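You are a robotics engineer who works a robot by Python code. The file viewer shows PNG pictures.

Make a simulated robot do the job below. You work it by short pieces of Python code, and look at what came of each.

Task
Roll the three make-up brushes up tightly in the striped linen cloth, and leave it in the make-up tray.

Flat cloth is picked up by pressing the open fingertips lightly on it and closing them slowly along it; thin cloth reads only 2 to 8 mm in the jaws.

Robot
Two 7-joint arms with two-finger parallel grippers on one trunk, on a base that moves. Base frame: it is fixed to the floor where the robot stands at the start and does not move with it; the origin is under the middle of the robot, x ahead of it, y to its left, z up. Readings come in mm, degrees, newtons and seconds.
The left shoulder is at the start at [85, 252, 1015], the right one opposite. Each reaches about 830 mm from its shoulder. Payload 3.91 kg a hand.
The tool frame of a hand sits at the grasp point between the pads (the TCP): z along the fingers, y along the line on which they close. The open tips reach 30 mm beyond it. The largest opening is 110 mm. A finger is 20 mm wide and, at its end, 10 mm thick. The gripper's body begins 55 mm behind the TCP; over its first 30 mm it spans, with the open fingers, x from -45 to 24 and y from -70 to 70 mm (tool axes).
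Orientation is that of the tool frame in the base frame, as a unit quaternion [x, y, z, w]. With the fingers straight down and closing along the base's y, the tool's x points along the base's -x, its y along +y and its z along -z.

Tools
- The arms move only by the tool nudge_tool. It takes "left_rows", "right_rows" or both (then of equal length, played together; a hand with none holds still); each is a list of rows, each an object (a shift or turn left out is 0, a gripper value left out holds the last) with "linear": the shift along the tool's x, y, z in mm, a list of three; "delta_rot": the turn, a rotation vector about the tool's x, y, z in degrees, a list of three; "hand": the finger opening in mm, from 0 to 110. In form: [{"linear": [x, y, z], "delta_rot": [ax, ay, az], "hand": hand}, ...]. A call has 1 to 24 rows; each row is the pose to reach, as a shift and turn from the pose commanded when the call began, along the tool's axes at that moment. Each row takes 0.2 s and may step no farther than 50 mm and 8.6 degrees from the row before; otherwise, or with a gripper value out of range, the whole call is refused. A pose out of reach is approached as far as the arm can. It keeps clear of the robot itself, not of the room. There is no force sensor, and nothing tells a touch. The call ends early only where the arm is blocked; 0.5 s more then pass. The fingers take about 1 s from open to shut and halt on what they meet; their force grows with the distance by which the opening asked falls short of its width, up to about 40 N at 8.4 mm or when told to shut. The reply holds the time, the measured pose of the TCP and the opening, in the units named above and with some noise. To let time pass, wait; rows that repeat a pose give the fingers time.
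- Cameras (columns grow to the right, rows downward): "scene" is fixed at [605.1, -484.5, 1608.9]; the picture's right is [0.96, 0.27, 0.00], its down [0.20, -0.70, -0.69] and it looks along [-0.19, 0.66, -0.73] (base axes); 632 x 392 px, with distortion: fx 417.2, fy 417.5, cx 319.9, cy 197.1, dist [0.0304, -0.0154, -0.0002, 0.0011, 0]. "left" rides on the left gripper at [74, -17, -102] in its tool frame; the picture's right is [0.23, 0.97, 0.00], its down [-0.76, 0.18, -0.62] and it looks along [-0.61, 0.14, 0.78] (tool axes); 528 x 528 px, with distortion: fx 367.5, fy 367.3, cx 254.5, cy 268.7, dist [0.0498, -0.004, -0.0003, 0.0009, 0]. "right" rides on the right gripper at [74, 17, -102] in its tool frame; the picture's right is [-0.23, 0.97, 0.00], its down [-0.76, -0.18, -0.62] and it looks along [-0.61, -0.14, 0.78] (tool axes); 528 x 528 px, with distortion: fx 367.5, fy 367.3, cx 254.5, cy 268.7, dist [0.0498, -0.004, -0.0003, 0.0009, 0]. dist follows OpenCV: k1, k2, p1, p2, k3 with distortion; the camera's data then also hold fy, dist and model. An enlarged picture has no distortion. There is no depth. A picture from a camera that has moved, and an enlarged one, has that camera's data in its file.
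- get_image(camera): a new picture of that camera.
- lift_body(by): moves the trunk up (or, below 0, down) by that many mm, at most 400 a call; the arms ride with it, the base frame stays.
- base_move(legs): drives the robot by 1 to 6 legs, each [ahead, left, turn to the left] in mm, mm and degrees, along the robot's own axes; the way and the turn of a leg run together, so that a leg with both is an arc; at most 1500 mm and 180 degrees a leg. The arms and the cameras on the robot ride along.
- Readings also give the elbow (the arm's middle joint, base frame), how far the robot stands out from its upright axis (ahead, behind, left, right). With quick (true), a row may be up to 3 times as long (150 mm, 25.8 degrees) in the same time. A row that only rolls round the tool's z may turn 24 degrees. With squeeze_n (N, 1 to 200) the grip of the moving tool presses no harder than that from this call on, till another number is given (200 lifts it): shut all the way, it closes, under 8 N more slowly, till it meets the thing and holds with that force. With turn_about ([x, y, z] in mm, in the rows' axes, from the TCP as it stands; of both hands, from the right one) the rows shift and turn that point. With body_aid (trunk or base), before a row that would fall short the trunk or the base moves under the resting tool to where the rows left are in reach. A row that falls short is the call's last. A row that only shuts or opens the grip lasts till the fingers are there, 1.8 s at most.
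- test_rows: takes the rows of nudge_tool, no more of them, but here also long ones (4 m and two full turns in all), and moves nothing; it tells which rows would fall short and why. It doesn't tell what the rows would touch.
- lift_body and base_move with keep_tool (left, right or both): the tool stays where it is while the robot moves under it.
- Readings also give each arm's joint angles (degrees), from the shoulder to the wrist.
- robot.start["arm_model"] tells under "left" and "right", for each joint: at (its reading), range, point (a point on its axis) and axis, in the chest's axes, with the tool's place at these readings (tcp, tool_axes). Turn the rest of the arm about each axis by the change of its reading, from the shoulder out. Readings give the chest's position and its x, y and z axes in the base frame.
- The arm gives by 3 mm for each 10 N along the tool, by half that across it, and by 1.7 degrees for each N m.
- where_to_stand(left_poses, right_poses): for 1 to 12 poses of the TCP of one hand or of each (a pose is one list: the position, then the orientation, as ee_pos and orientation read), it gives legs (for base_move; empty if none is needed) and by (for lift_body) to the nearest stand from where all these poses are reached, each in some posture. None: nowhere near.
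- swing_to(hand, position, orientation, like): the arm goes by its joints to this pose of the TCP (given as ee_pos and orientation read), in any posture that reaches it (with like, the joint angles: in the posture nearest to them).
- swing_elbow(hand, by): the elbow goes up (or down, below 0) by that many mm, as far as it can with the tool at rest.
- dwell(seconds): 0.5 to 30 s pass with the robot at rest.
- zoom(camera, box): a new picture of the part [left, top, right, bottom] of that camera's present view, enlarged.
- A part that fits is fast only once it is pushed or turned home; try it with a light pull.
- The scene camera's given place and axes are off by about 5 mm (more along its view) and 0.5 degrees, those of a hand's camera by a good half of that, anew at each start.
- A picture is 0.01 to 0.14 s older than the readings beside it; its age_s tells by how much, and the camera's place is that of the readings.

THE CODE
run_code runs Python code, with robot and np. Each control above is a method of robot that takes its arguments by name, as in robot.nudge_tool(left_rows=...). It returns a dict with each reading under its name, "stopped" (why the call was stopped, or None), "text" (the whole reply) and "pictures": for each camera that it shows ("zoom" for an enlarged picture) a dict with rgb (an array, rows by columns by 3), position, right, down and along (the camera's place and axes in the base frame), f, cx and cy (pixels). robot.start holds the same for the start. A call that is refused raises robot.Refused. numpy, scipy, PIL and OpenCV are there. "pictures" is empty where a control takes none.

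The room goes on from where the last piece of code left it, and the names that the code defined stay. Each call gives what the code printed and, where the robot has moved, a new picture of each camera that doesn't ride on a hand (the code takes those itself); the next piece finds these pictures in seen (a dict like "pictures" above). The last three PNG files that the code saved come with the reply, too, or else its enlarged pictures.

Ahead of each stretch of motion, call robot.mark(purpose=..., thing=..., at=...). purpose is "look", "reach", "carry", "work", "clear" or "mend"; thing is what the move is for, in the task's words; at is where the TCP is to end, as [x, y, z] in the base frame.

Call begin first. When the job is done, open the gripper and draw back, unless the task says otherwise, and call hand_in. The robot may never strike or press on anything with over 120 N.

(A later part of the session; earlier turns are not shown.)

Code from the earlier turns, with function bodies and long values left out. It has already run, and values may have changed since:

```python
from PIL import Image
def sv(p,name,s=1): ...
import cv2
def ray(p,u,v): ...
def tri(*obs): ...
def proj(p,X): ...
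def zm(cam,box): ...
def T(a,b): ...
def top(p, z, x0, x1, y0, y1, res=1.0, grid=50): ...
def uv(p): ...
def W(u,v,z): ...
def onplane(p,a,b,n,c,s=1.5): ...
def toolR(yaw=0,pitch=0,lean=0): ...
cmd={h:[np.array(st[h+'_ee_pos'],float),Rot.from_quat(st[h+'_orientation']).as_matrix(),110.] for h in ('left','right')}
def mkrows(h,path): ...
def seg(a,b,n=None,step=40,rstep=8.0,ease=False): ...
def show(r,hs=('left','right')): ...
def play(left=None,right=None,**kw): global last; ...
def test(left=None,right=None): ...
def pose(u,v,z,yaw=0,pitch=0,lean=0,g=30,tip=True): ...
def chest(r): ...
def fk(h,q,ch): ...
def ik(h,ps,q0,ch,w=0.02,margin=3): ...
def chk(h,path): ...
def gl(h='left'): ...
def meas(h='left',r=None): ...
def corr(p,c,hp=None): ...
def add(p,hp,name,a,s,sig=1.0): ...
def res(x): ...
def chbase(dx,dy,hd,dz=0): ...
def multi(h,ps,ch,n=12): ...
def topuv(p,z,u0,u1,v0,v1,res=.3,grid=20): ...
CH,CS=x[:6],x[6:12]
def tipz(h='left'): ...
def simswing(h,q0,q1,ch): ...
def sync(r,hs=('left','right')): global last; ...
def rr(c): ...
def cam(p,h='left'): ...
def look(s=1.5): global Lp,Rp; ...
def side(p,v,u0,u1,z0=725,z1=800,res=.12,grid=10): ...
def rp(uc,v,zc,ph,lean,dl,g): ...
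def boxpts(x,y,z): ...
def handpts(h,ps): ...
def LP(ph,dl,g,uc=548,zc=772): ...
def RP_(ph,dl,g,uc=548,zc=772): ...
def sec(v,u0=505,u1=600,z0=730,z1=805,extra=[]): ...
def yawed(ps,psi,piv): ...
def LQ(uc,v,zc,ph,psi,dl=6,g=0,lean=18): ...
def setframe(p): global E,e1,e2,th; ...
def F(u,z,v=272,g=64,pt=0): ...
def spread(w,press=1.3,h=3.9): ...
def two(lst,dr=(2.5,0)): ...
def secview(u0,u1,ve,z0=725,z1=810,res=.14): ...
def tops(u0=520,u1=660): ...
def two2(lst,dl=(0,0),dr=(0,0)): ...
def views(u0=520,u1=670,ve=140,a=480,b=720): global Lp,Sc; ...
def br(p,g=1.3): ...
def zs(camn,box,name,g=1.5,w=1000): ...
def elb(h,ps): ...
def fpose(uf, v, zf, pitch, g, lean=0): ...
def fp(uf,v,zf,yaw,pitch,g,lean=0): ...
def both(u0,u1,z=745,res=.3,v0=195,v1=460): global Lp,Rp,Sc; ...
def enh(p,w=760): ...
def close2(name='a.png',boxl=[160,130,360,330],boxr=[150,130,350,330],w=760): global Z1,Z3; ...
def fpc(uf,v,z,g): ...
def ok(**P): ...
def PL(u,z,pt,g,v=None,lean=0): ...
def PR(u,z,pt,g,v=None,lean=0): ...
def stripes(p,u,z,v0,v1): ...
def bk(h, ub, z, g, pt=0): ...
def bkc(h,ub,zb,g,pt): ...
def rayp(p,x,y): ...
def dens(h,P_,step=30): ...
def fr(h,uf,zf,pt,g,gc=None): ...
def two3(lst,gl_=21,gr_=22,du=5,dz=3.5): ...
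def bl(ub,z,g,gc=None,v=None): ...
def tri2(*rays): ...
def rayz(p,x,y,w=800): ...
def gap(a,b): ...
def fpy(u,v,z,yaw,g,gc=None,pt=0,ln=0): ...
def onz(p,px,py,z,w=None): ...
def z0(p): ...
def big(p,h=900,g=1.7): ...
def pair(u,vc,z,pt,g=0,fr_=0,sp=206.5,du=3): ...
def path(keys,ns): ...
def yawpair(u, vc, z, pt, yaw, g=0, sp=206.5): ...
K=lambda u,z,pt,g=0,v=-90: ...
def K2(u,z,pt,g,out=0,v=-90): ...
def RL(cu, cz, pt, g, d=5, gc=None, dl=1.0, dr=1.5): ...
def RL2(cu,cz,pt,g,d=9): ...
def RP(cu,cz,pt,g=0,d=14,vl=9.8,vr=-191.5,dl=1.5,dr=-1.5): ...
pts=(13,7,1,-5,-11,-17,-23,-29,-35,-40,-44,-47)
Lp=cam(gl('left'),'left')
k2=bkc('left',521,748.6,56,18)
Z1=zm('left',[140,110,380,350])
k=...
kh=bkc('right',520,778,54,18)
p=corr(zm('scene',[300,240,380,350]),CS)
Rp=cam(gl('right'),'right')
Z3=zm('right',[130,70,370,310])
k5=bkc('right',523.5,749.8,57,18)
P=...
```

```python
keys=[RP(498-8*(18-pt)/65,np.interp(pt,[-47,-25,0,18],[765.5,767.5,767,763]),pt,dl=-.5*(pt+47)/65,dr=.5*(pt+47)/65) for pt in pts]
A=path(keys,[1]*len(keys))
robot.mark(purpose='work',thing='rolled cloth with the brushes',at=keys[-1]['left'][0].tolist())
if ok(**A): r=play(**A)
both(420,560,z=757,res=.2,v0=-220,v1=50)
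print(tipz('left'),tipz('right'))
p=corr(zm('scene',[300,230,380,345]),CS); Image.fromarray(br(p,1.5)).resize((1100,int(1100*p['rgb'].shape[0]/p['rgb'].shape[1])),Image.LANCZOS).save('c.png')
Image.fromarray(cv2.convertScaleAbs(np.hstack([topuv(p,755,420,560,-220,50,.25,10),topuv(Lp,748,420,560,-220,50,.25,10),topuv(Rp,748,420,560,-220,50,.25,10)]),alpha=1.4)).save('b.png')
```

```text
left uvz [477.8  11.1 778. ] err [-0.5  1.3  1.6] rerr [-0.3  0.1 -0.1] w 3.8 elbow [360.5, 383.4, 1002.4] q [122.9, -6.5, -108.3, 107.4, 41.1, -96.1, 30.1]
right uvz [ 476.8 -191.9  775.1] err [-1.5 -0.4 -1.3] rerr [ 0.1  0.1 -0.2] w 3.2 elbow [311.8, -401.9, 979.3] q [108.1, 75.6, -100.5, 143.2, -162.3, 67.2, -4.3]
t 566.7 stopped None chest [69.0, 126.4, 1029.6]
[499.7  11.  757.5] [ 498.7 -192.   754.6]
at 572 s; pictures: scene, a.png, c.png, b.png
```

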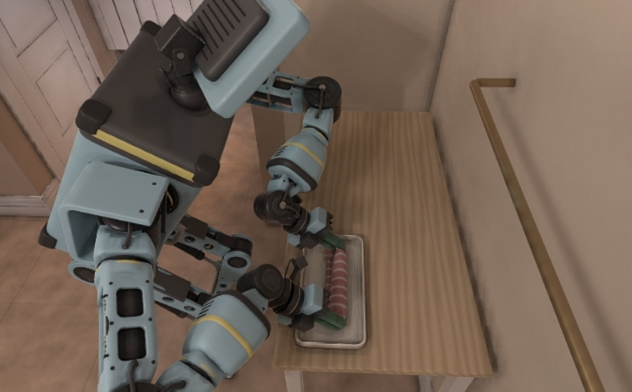

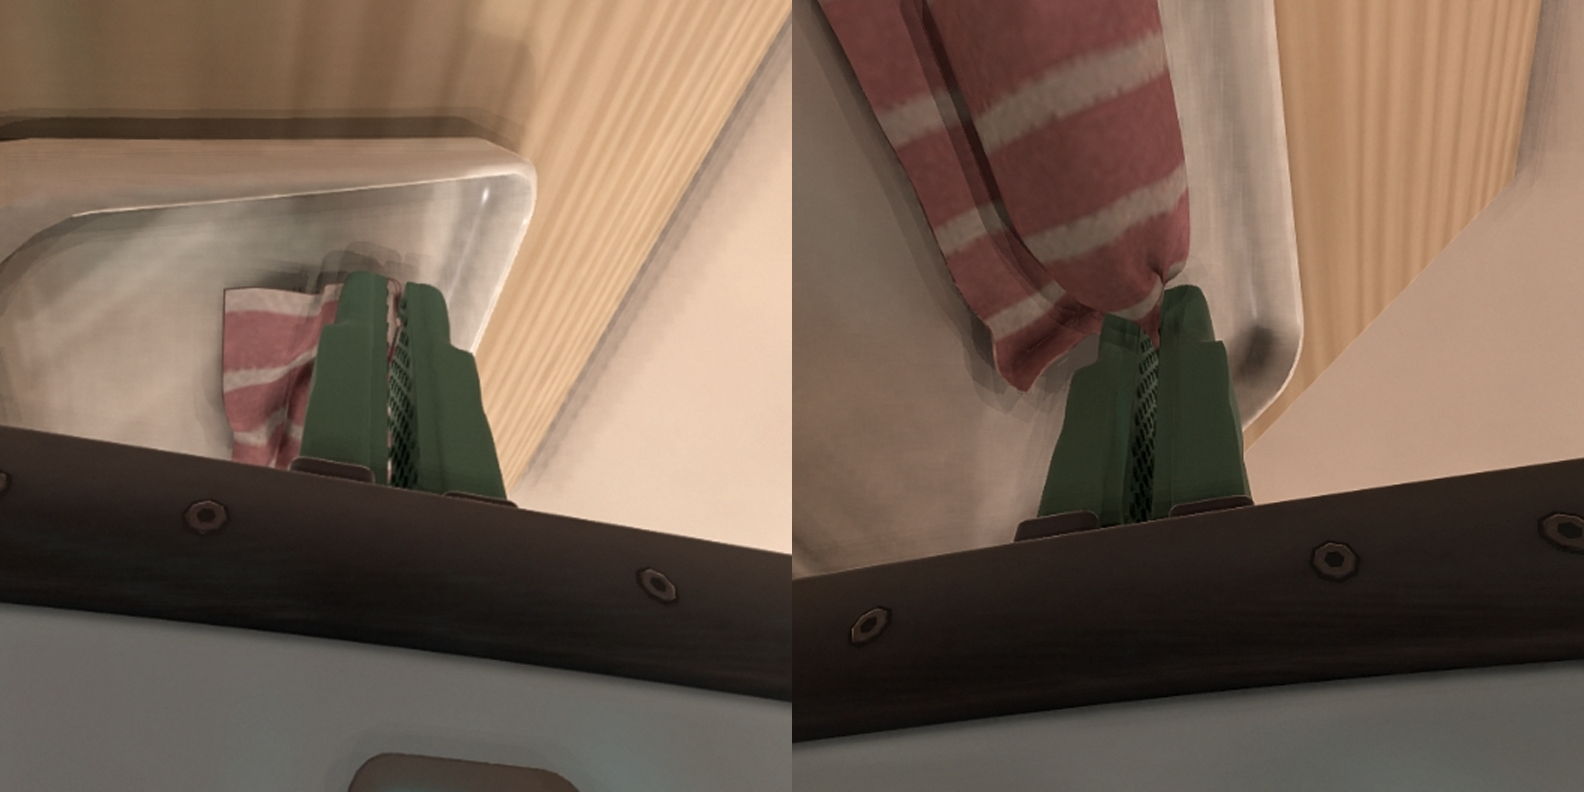

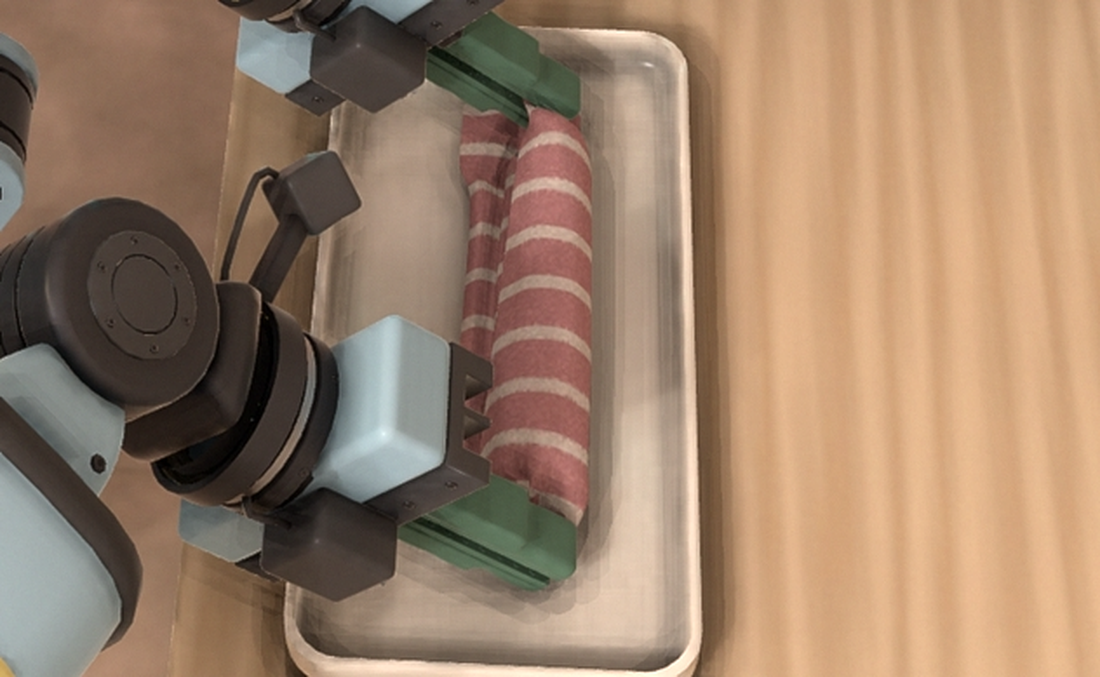

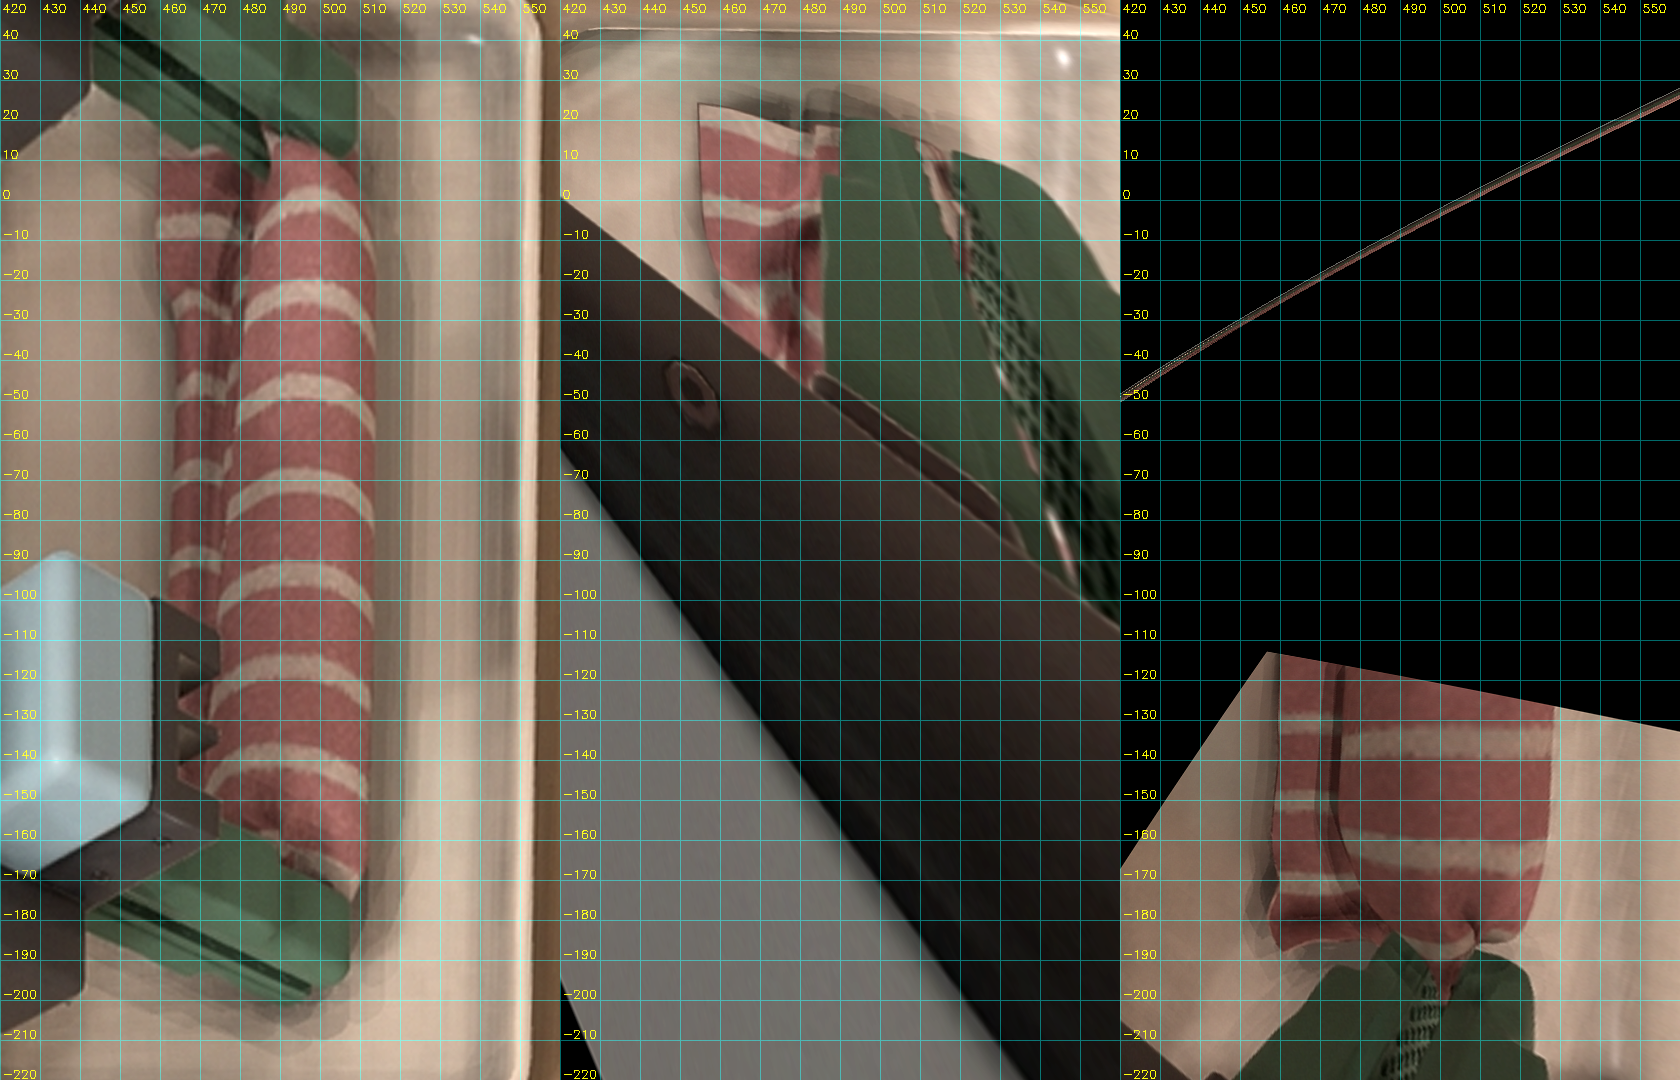

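```python
def two4(u,z,pt,g,out): return dict(left=PL(u,z-1,pt,g,v=9.8+out),right=PR(u,z,pt,g,v=-191.5-out))
keys=[two4(503.5,761,-47,13,0),two4(503,762,-47,13,6),two4(501,763.5,-47,13,13),two4(495,779,-42,18,13),two4(488,800,-32,30,25),two4(486,815,-26,36,40)]
robot.mark(purpose='clear',thing='rolled cloth with the brushes',at=keys[-1]['left'][0].tolist())
A=path(keys,[1,1,1,2,2,1])
if ok(**A): r=play(**A)
both(420,560,z=757,res=.2,v0=-220,v1=50)
p=corr(zm('scene',[300,230,380,345]),CS); Image.fromarray(br(p,1.5)).resize((1100,int(1100*p['rgb'].shape[0]/p['rgb'].shape[1])),Image.LANCZOS).save('c.png')
Image.fromarray(cv2.convertScaleAbs(np.hstack([topuv(p,755,420,560,-220,50,.25,10),topuv(Lp,755,420,560,-220,50,.25,10),topuv(Rp,755,420,560,-220,50,.25,10)]),alpha=1.4)).save('b.png')
```

```text
left uvz [472.1  52.4 842.6] err [-0.7  2.6  1.6] rerr [-0.2  0.3 -0.2] w 35.9 elbow [357.9, 448.5, 1029.1] q [126.7, 5.3, -92.6, 111.4, 66.2, -94.2, 16.2]
right uvz [ 473.1 -232.   839.4] err [ 0.3 -0.5 -2.6] rerr [ 0.4 -0.1 -0.1] w 36.0 elbow [293.7, -414.2, 1009.8] q [122.6, 80.5, -89.4, 136.9, -113.5, 74.7, -30.9]
t 574.5 stopped None chest [68.5, 125.6, 1030.0]
at 575 s; pictures: scene, a.png, c.png, b.png
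```

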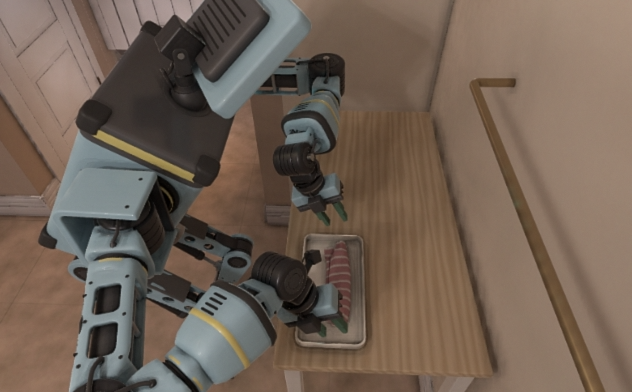

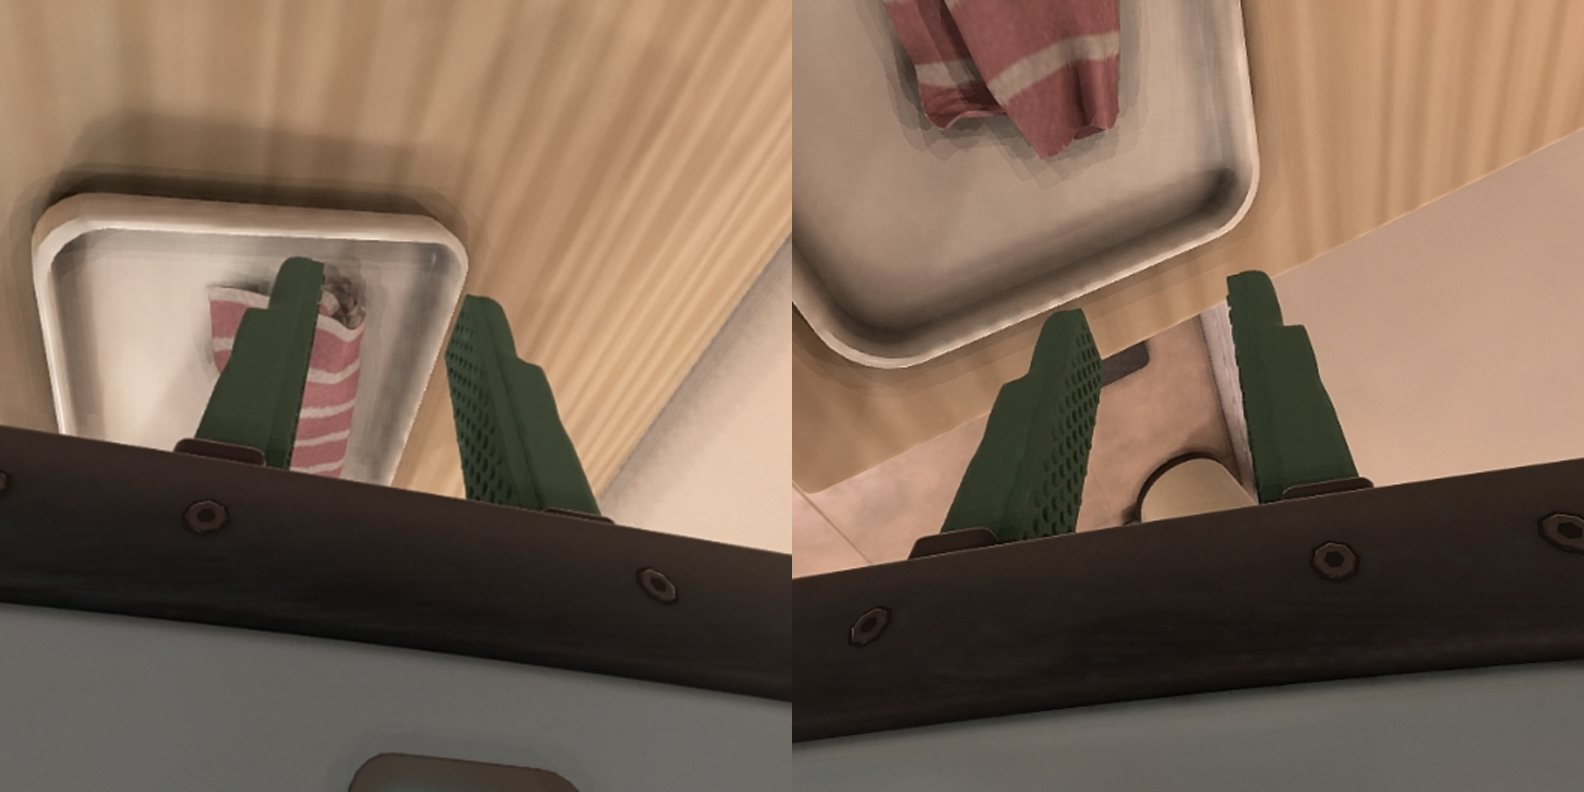

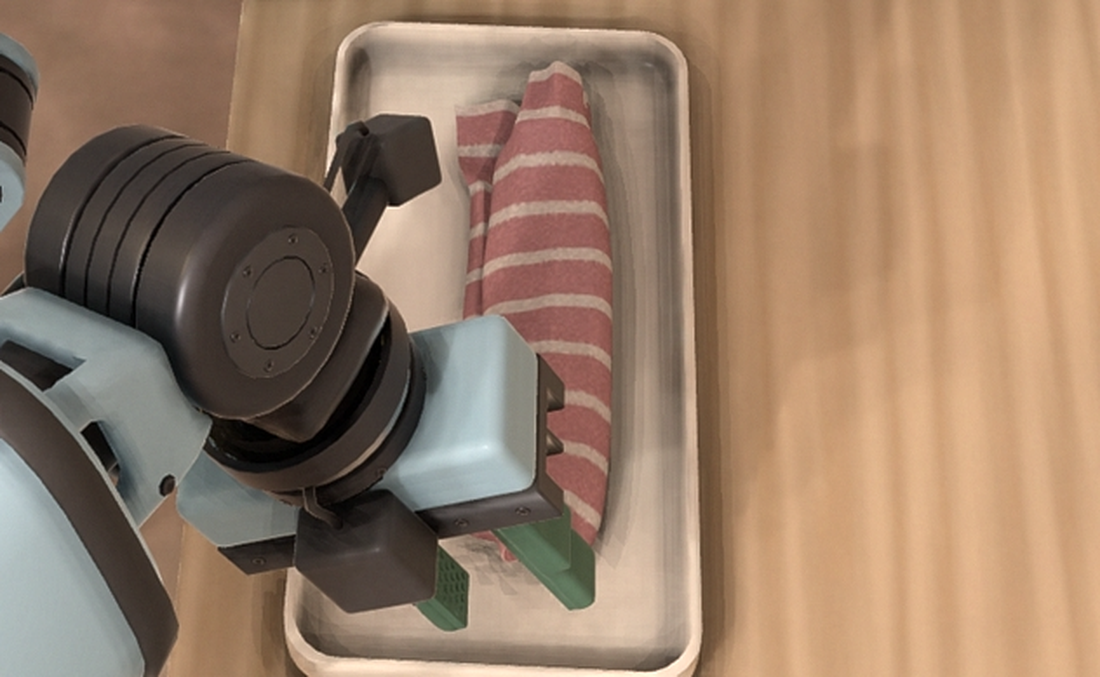

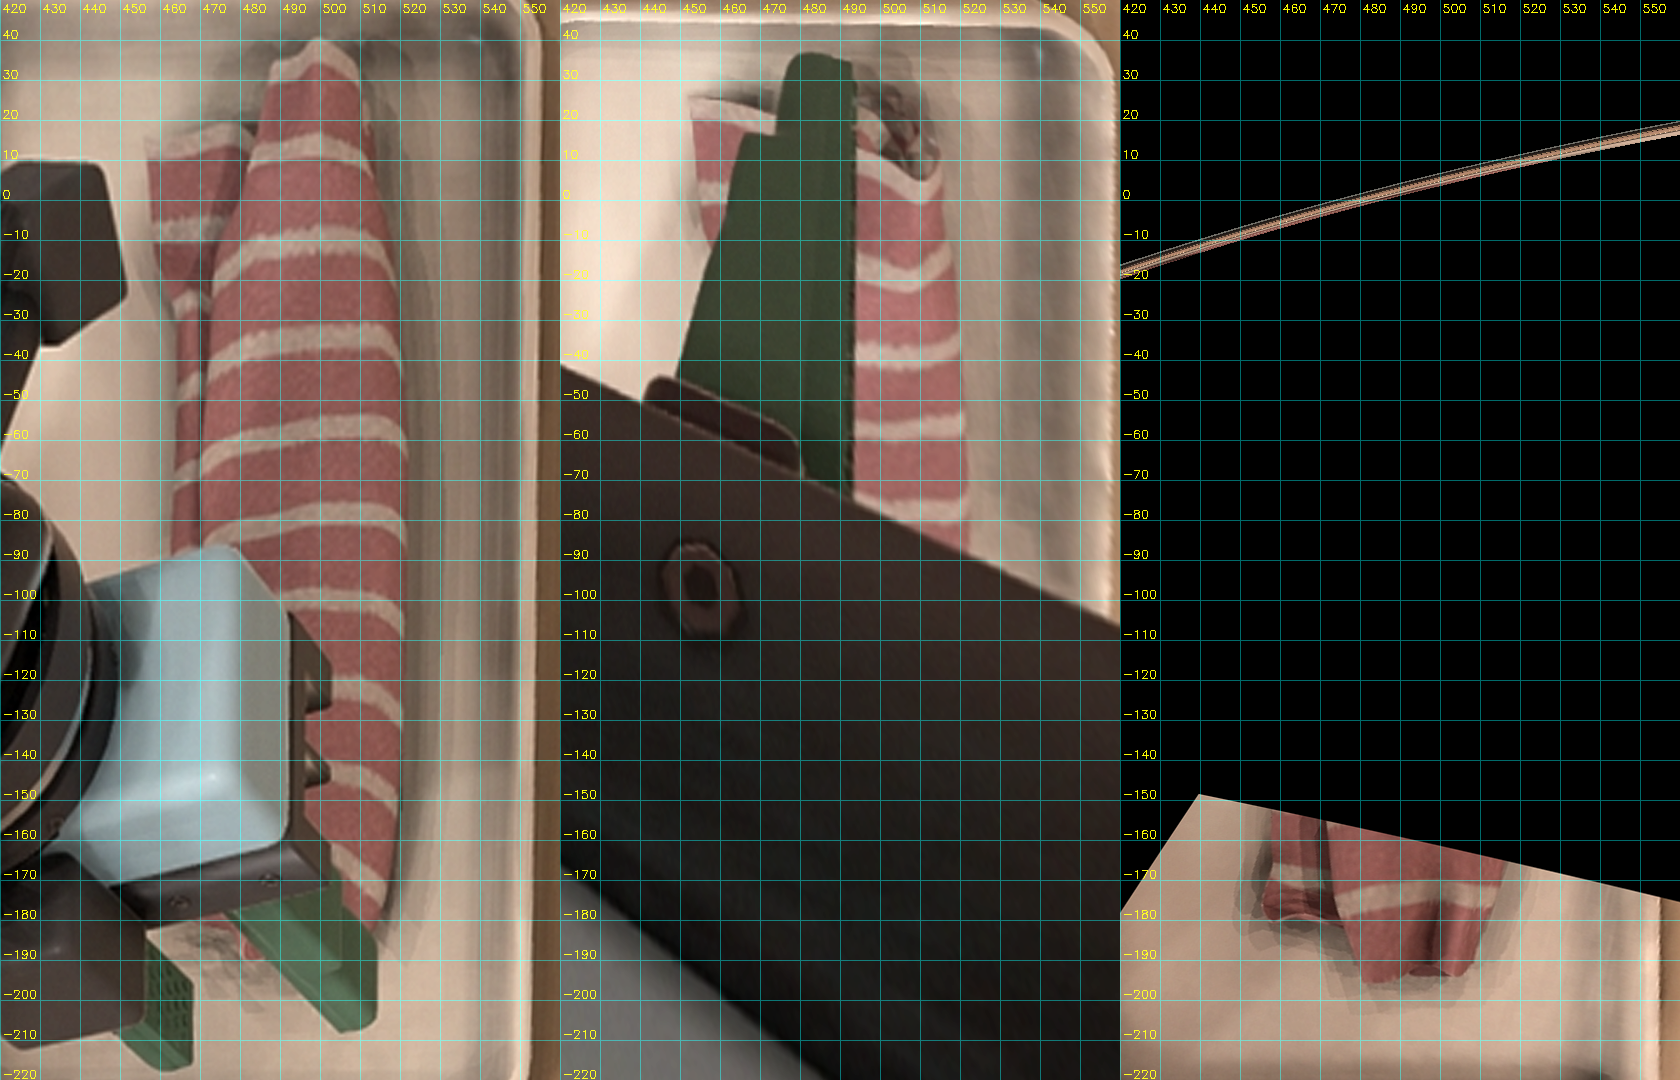

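```python
kl=PL(494,792,-12,36,v=11); kr=PR(474,790,-28,34,v=-190)
robot.mark(purpose='reach',thing='rolled cloth with the brushes',at=PL(499,761,-12,36,v=11)[0].tolist())
A=dict(left=seg(cmd['left'],kl,4,ease=True),right=seg(cmd['right'],kr,4,ease=True))
if ok(**A): r=play(**A)
both(440,540,z=760,res=.2,v0=-220,v1=50)
close2('a.png',boxl=[160,110,360,310],boxr=[150,110,350,310],w=800)
print(tipz('left'),tipz('right'))
p=corr(zm('scene',[310,290,370,345]),CS); Image.fromarray(br(p,1.5)).resize((900,int(900*p['rgb'].shape[0]/p['rgb'].shape[1])),Image.LANCZOS).save('c.png')
Image.fromarray(cv2.convertScaleAbs(np.hstack([topuv(Lp,765,440,540,-70,50,.15,10),topuv(Rp,765,440,540,-230,-110,.15,10)]),alpha=1.4)).save('b.png')
print(uv(Lp['position']),uv(Rp['position']))
```

```text
left uvz [488.7  12.6 821.2] err [ 0.9  1.6 -0.1] rerr [0.  0.1 0. ] w 35.9 elbow [361.5, 414.5, 1003.7] q [122.3, -0.5, -89.4, 94.2, 75.7, -91.8, 5.0]
right uvz [ 461.3 -189.1  813.9] err [ 1.4  0.9 -2.6] rerr [ 0.1  0.1 -0.1] w 36.0 elbow [322.6, -393.3, 1003.0] q [118.0, 74.6, -91.1, 141.8, -123.3, 76.3, -19.0]
t 576.0 stopped None chest [68.4, 125.8, 1030.0]
[494.9  12.6 791.8] [ 475.3 -189.1  787.4]
[449.5  83.4 916.7] [ 431.  -118.   909.8]
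at 576 s; pictures: scene, a.png, c.png, b.png
```

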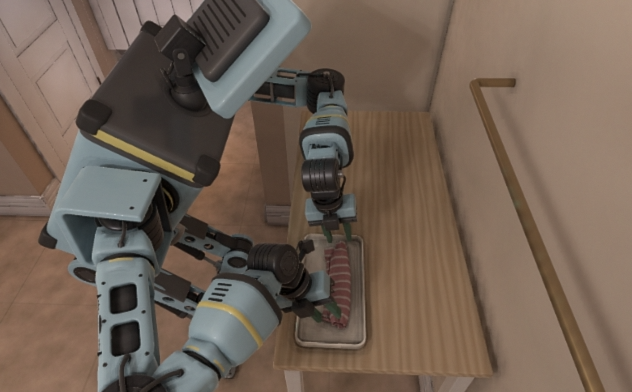

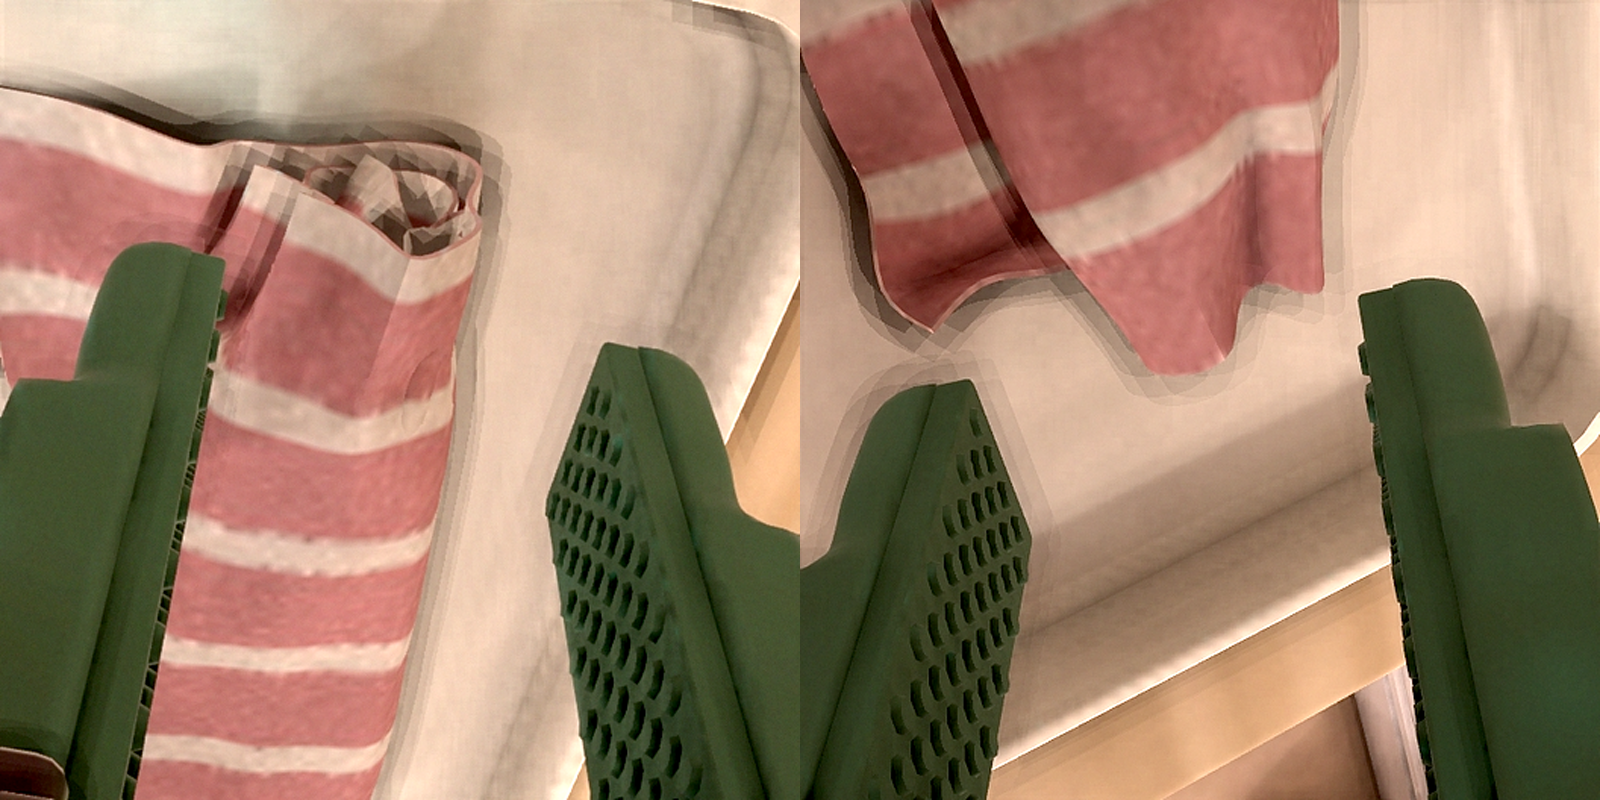

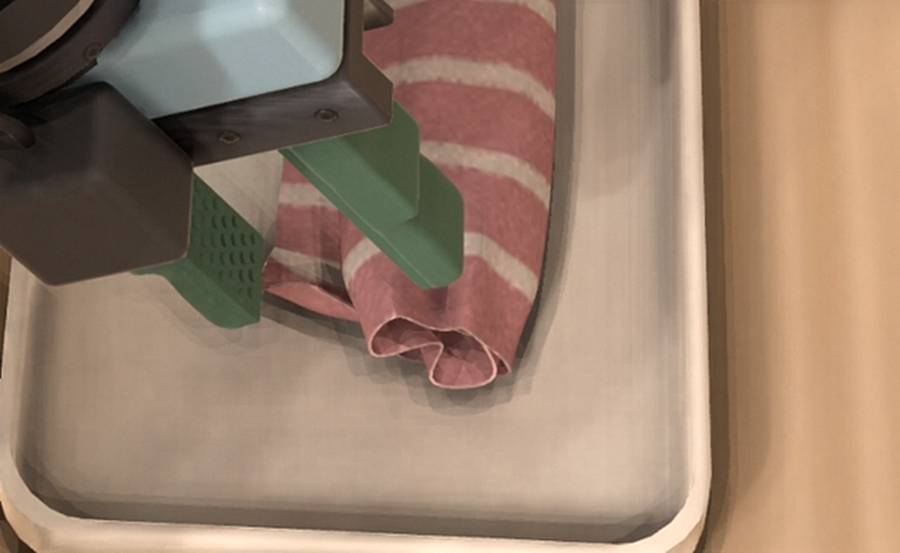

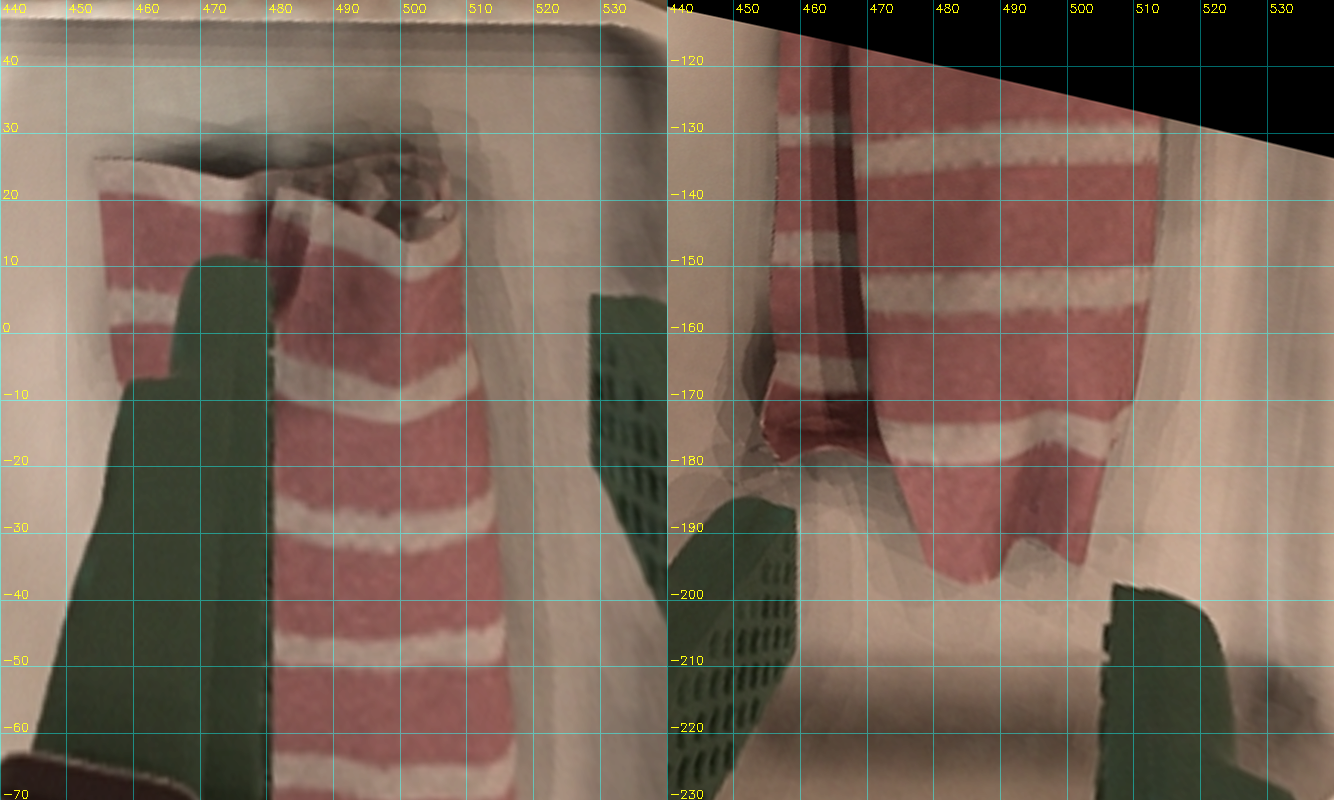

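```python
kl=PL(496,758.5,-6,40,v=11.5); kr=PR(491.5,761,-10,40,v=-191)
kl0=PL(496,758.5,-6,0,v=11.5); kr0=PR(491.5,761,-10,0,v=-191)
klm=PL(496,780,-8,40,v=11.5); krm=PR(489,783,-14,40,v=-191)
A=dict(left=seg(cmd['left'],klm,2)+seg(klm,kl,3,ease=True)+seg(kl,kl0,6)+[kl0],right=seg(cmd['right'],krm,2)+seg(krm,kr,3,ease=True)+seg(kr,kr0,6)+[kr0])
robot.mark(purpose='work',thing='rolled cloth with the brushes',at=kl0[0].tolist())
if ok(**A): r=play(**A,squeeze_n=12)
close2('a.png',boxl=[140,110,380,350],boxr=[130,110,370,350])
print(tipz('left'),tipz('right'))
p=corr(zm('scene',[300,230,380,345]),CS); Image.fromarray(br(p,1.5)).resize((1100,int(1100*p['rgb'].shape[0]/p['rgb'].shape[1])),Image.LANCZOS).save('c.png')
```

```text
left uvz [492.3  13.1 789.6] err [-0.5  1.6  1.3] rerr [-0.5 -0.1 -0.1] w 3.5 elbow [360.7, 415.0, 979.1] q [118.4, -0.5, -89.7, 89.4, 77.5, -90.0, 0.5]
right uvz [ 484.8 -190.7  789.6] err [-1.5  0.3 -0.9] rerr [ 0.1 -0.1  0. ] w 2.7 elbow [365.4, -363.6, 1004.5] q [121.1, 65.7, -93.5, 125.4, -104.0, 80.2, -29.5]
t 580.9 stopped None chest [69.5, 126.5, 1027.7]
[495.5  12.9 759.8] [ 490.1 -190.7  760.1]
at 581 s; pictures: scene, a.png, c.png
```

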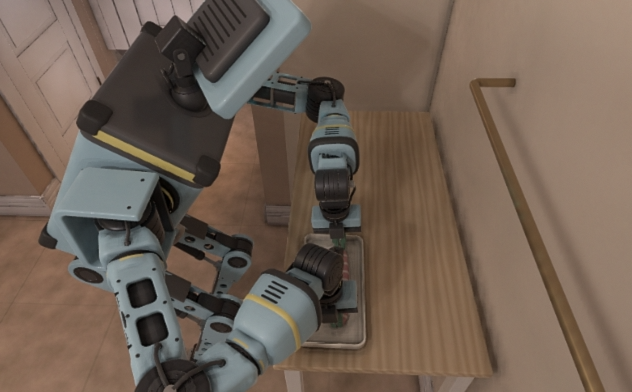

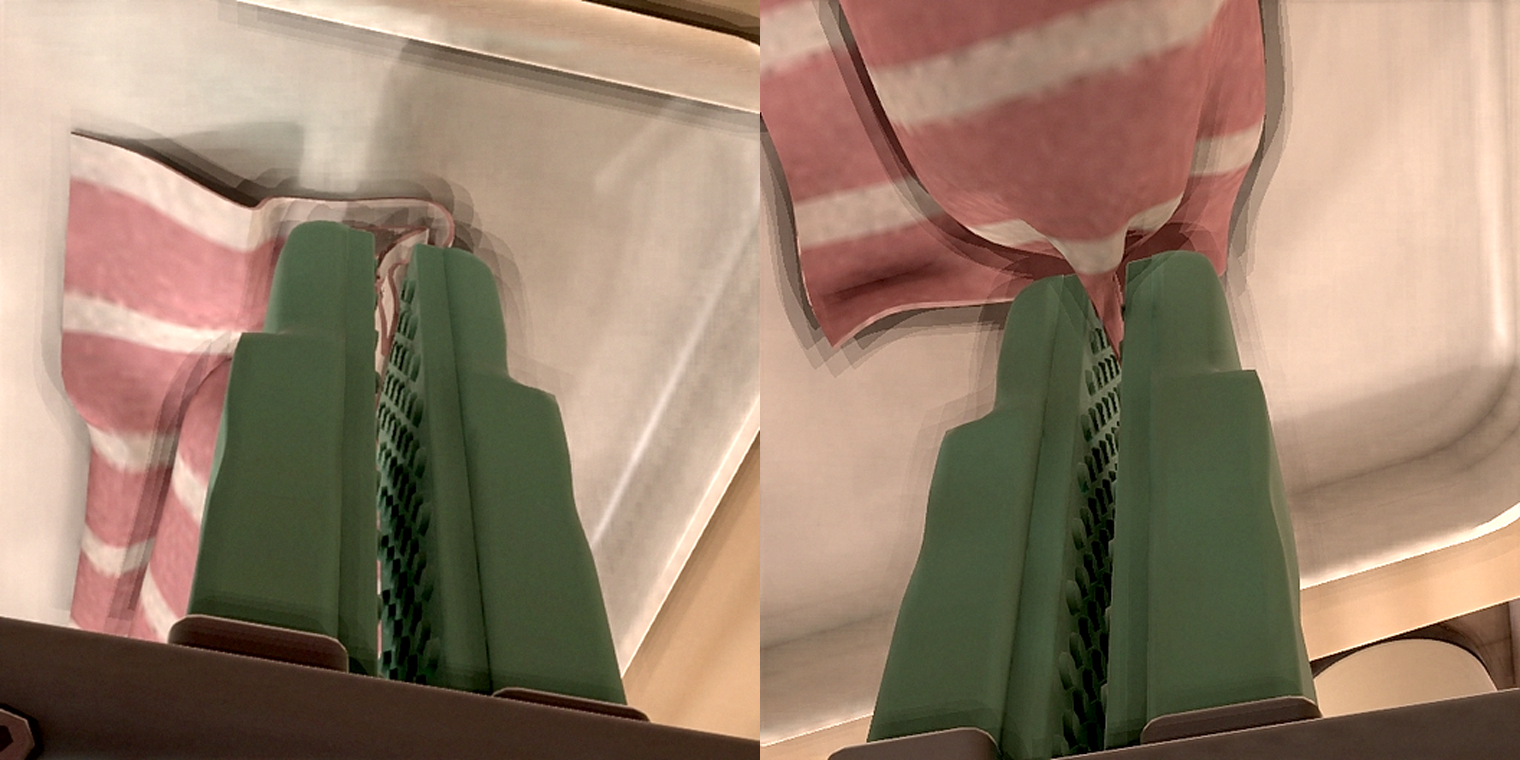

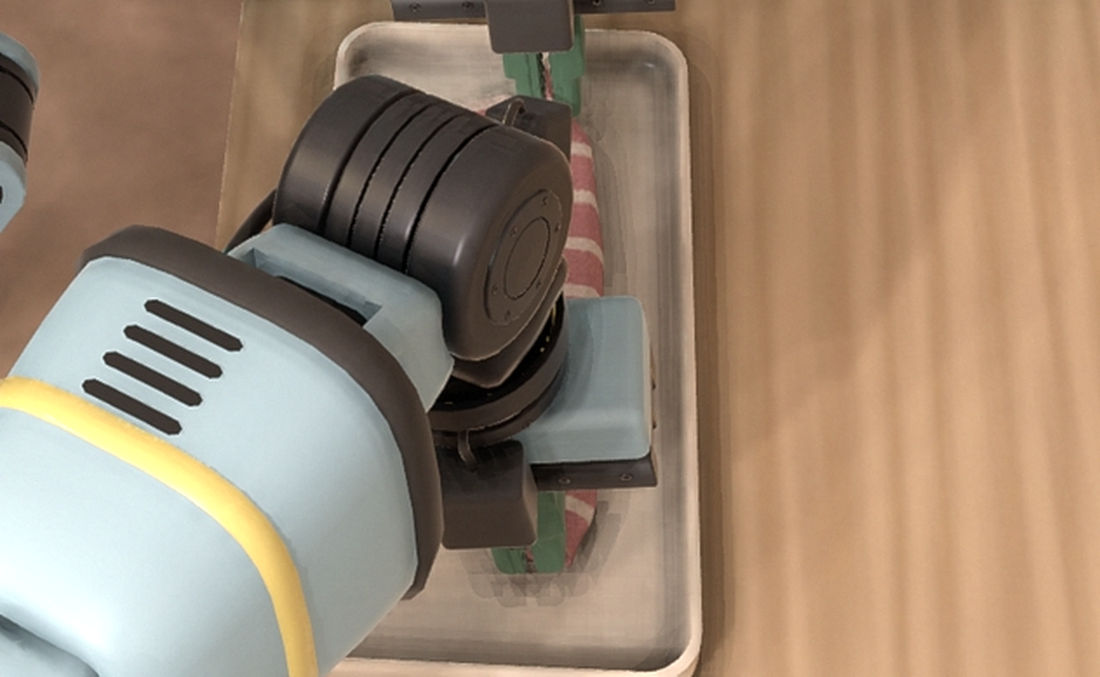

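```python
k1=dict(left=PL(484,760,-26,0,v=11),right=PR(483,763,-26,0,v=-190.5))
k2=dict(left=PL(472,758,-38,0,v=10.5),right=PR(472,761,-35,0,v=-190.5))
A=path([k1,k2],[4,4])
robot.mark(purpose='work',thing='rolled cloth with the brushes',at=k2['left'][0].tolist())
if ok(**A): r=play(**A)
both(420,560,z=757,res=.2,v0=-220,v1=50)
print(tipz('left'),tipz('right'))
p=corr(zm('scene',[300,230,380,345]),CS); Image.fromarray(br(p,1.5)).resize((1100,int(1100*p['rgb'].shape[0]/p['rgb'].shape[1])),Image.LANCZOS).save('c.png')
Image.fromarray(cv2.convertScaleAbs(np.hstack([topuv(p,755,410,550,-220,50,.25,10),topuv(Lp,748,410,550,-220,50,.25,10),topuv(Rp,748,410,550,-220,50,.25,10)]),alpha=1.4)).save('b.png')
```

```text
right hand would fall short: row 8 (row 8: joint 4 at its end (1 is at the shoulder); short by 3.0 mm and 1.0 degrees; the last pose is in reach with the trunk moved by 50.0 mm; with body_aid the robot looks for a place from which the rows are in reach)
[495.5  12.9 759.8] [ 490.1 -190.7  760.1]
at 581 s; pictures: scene, a.png, c.png, b.png
```

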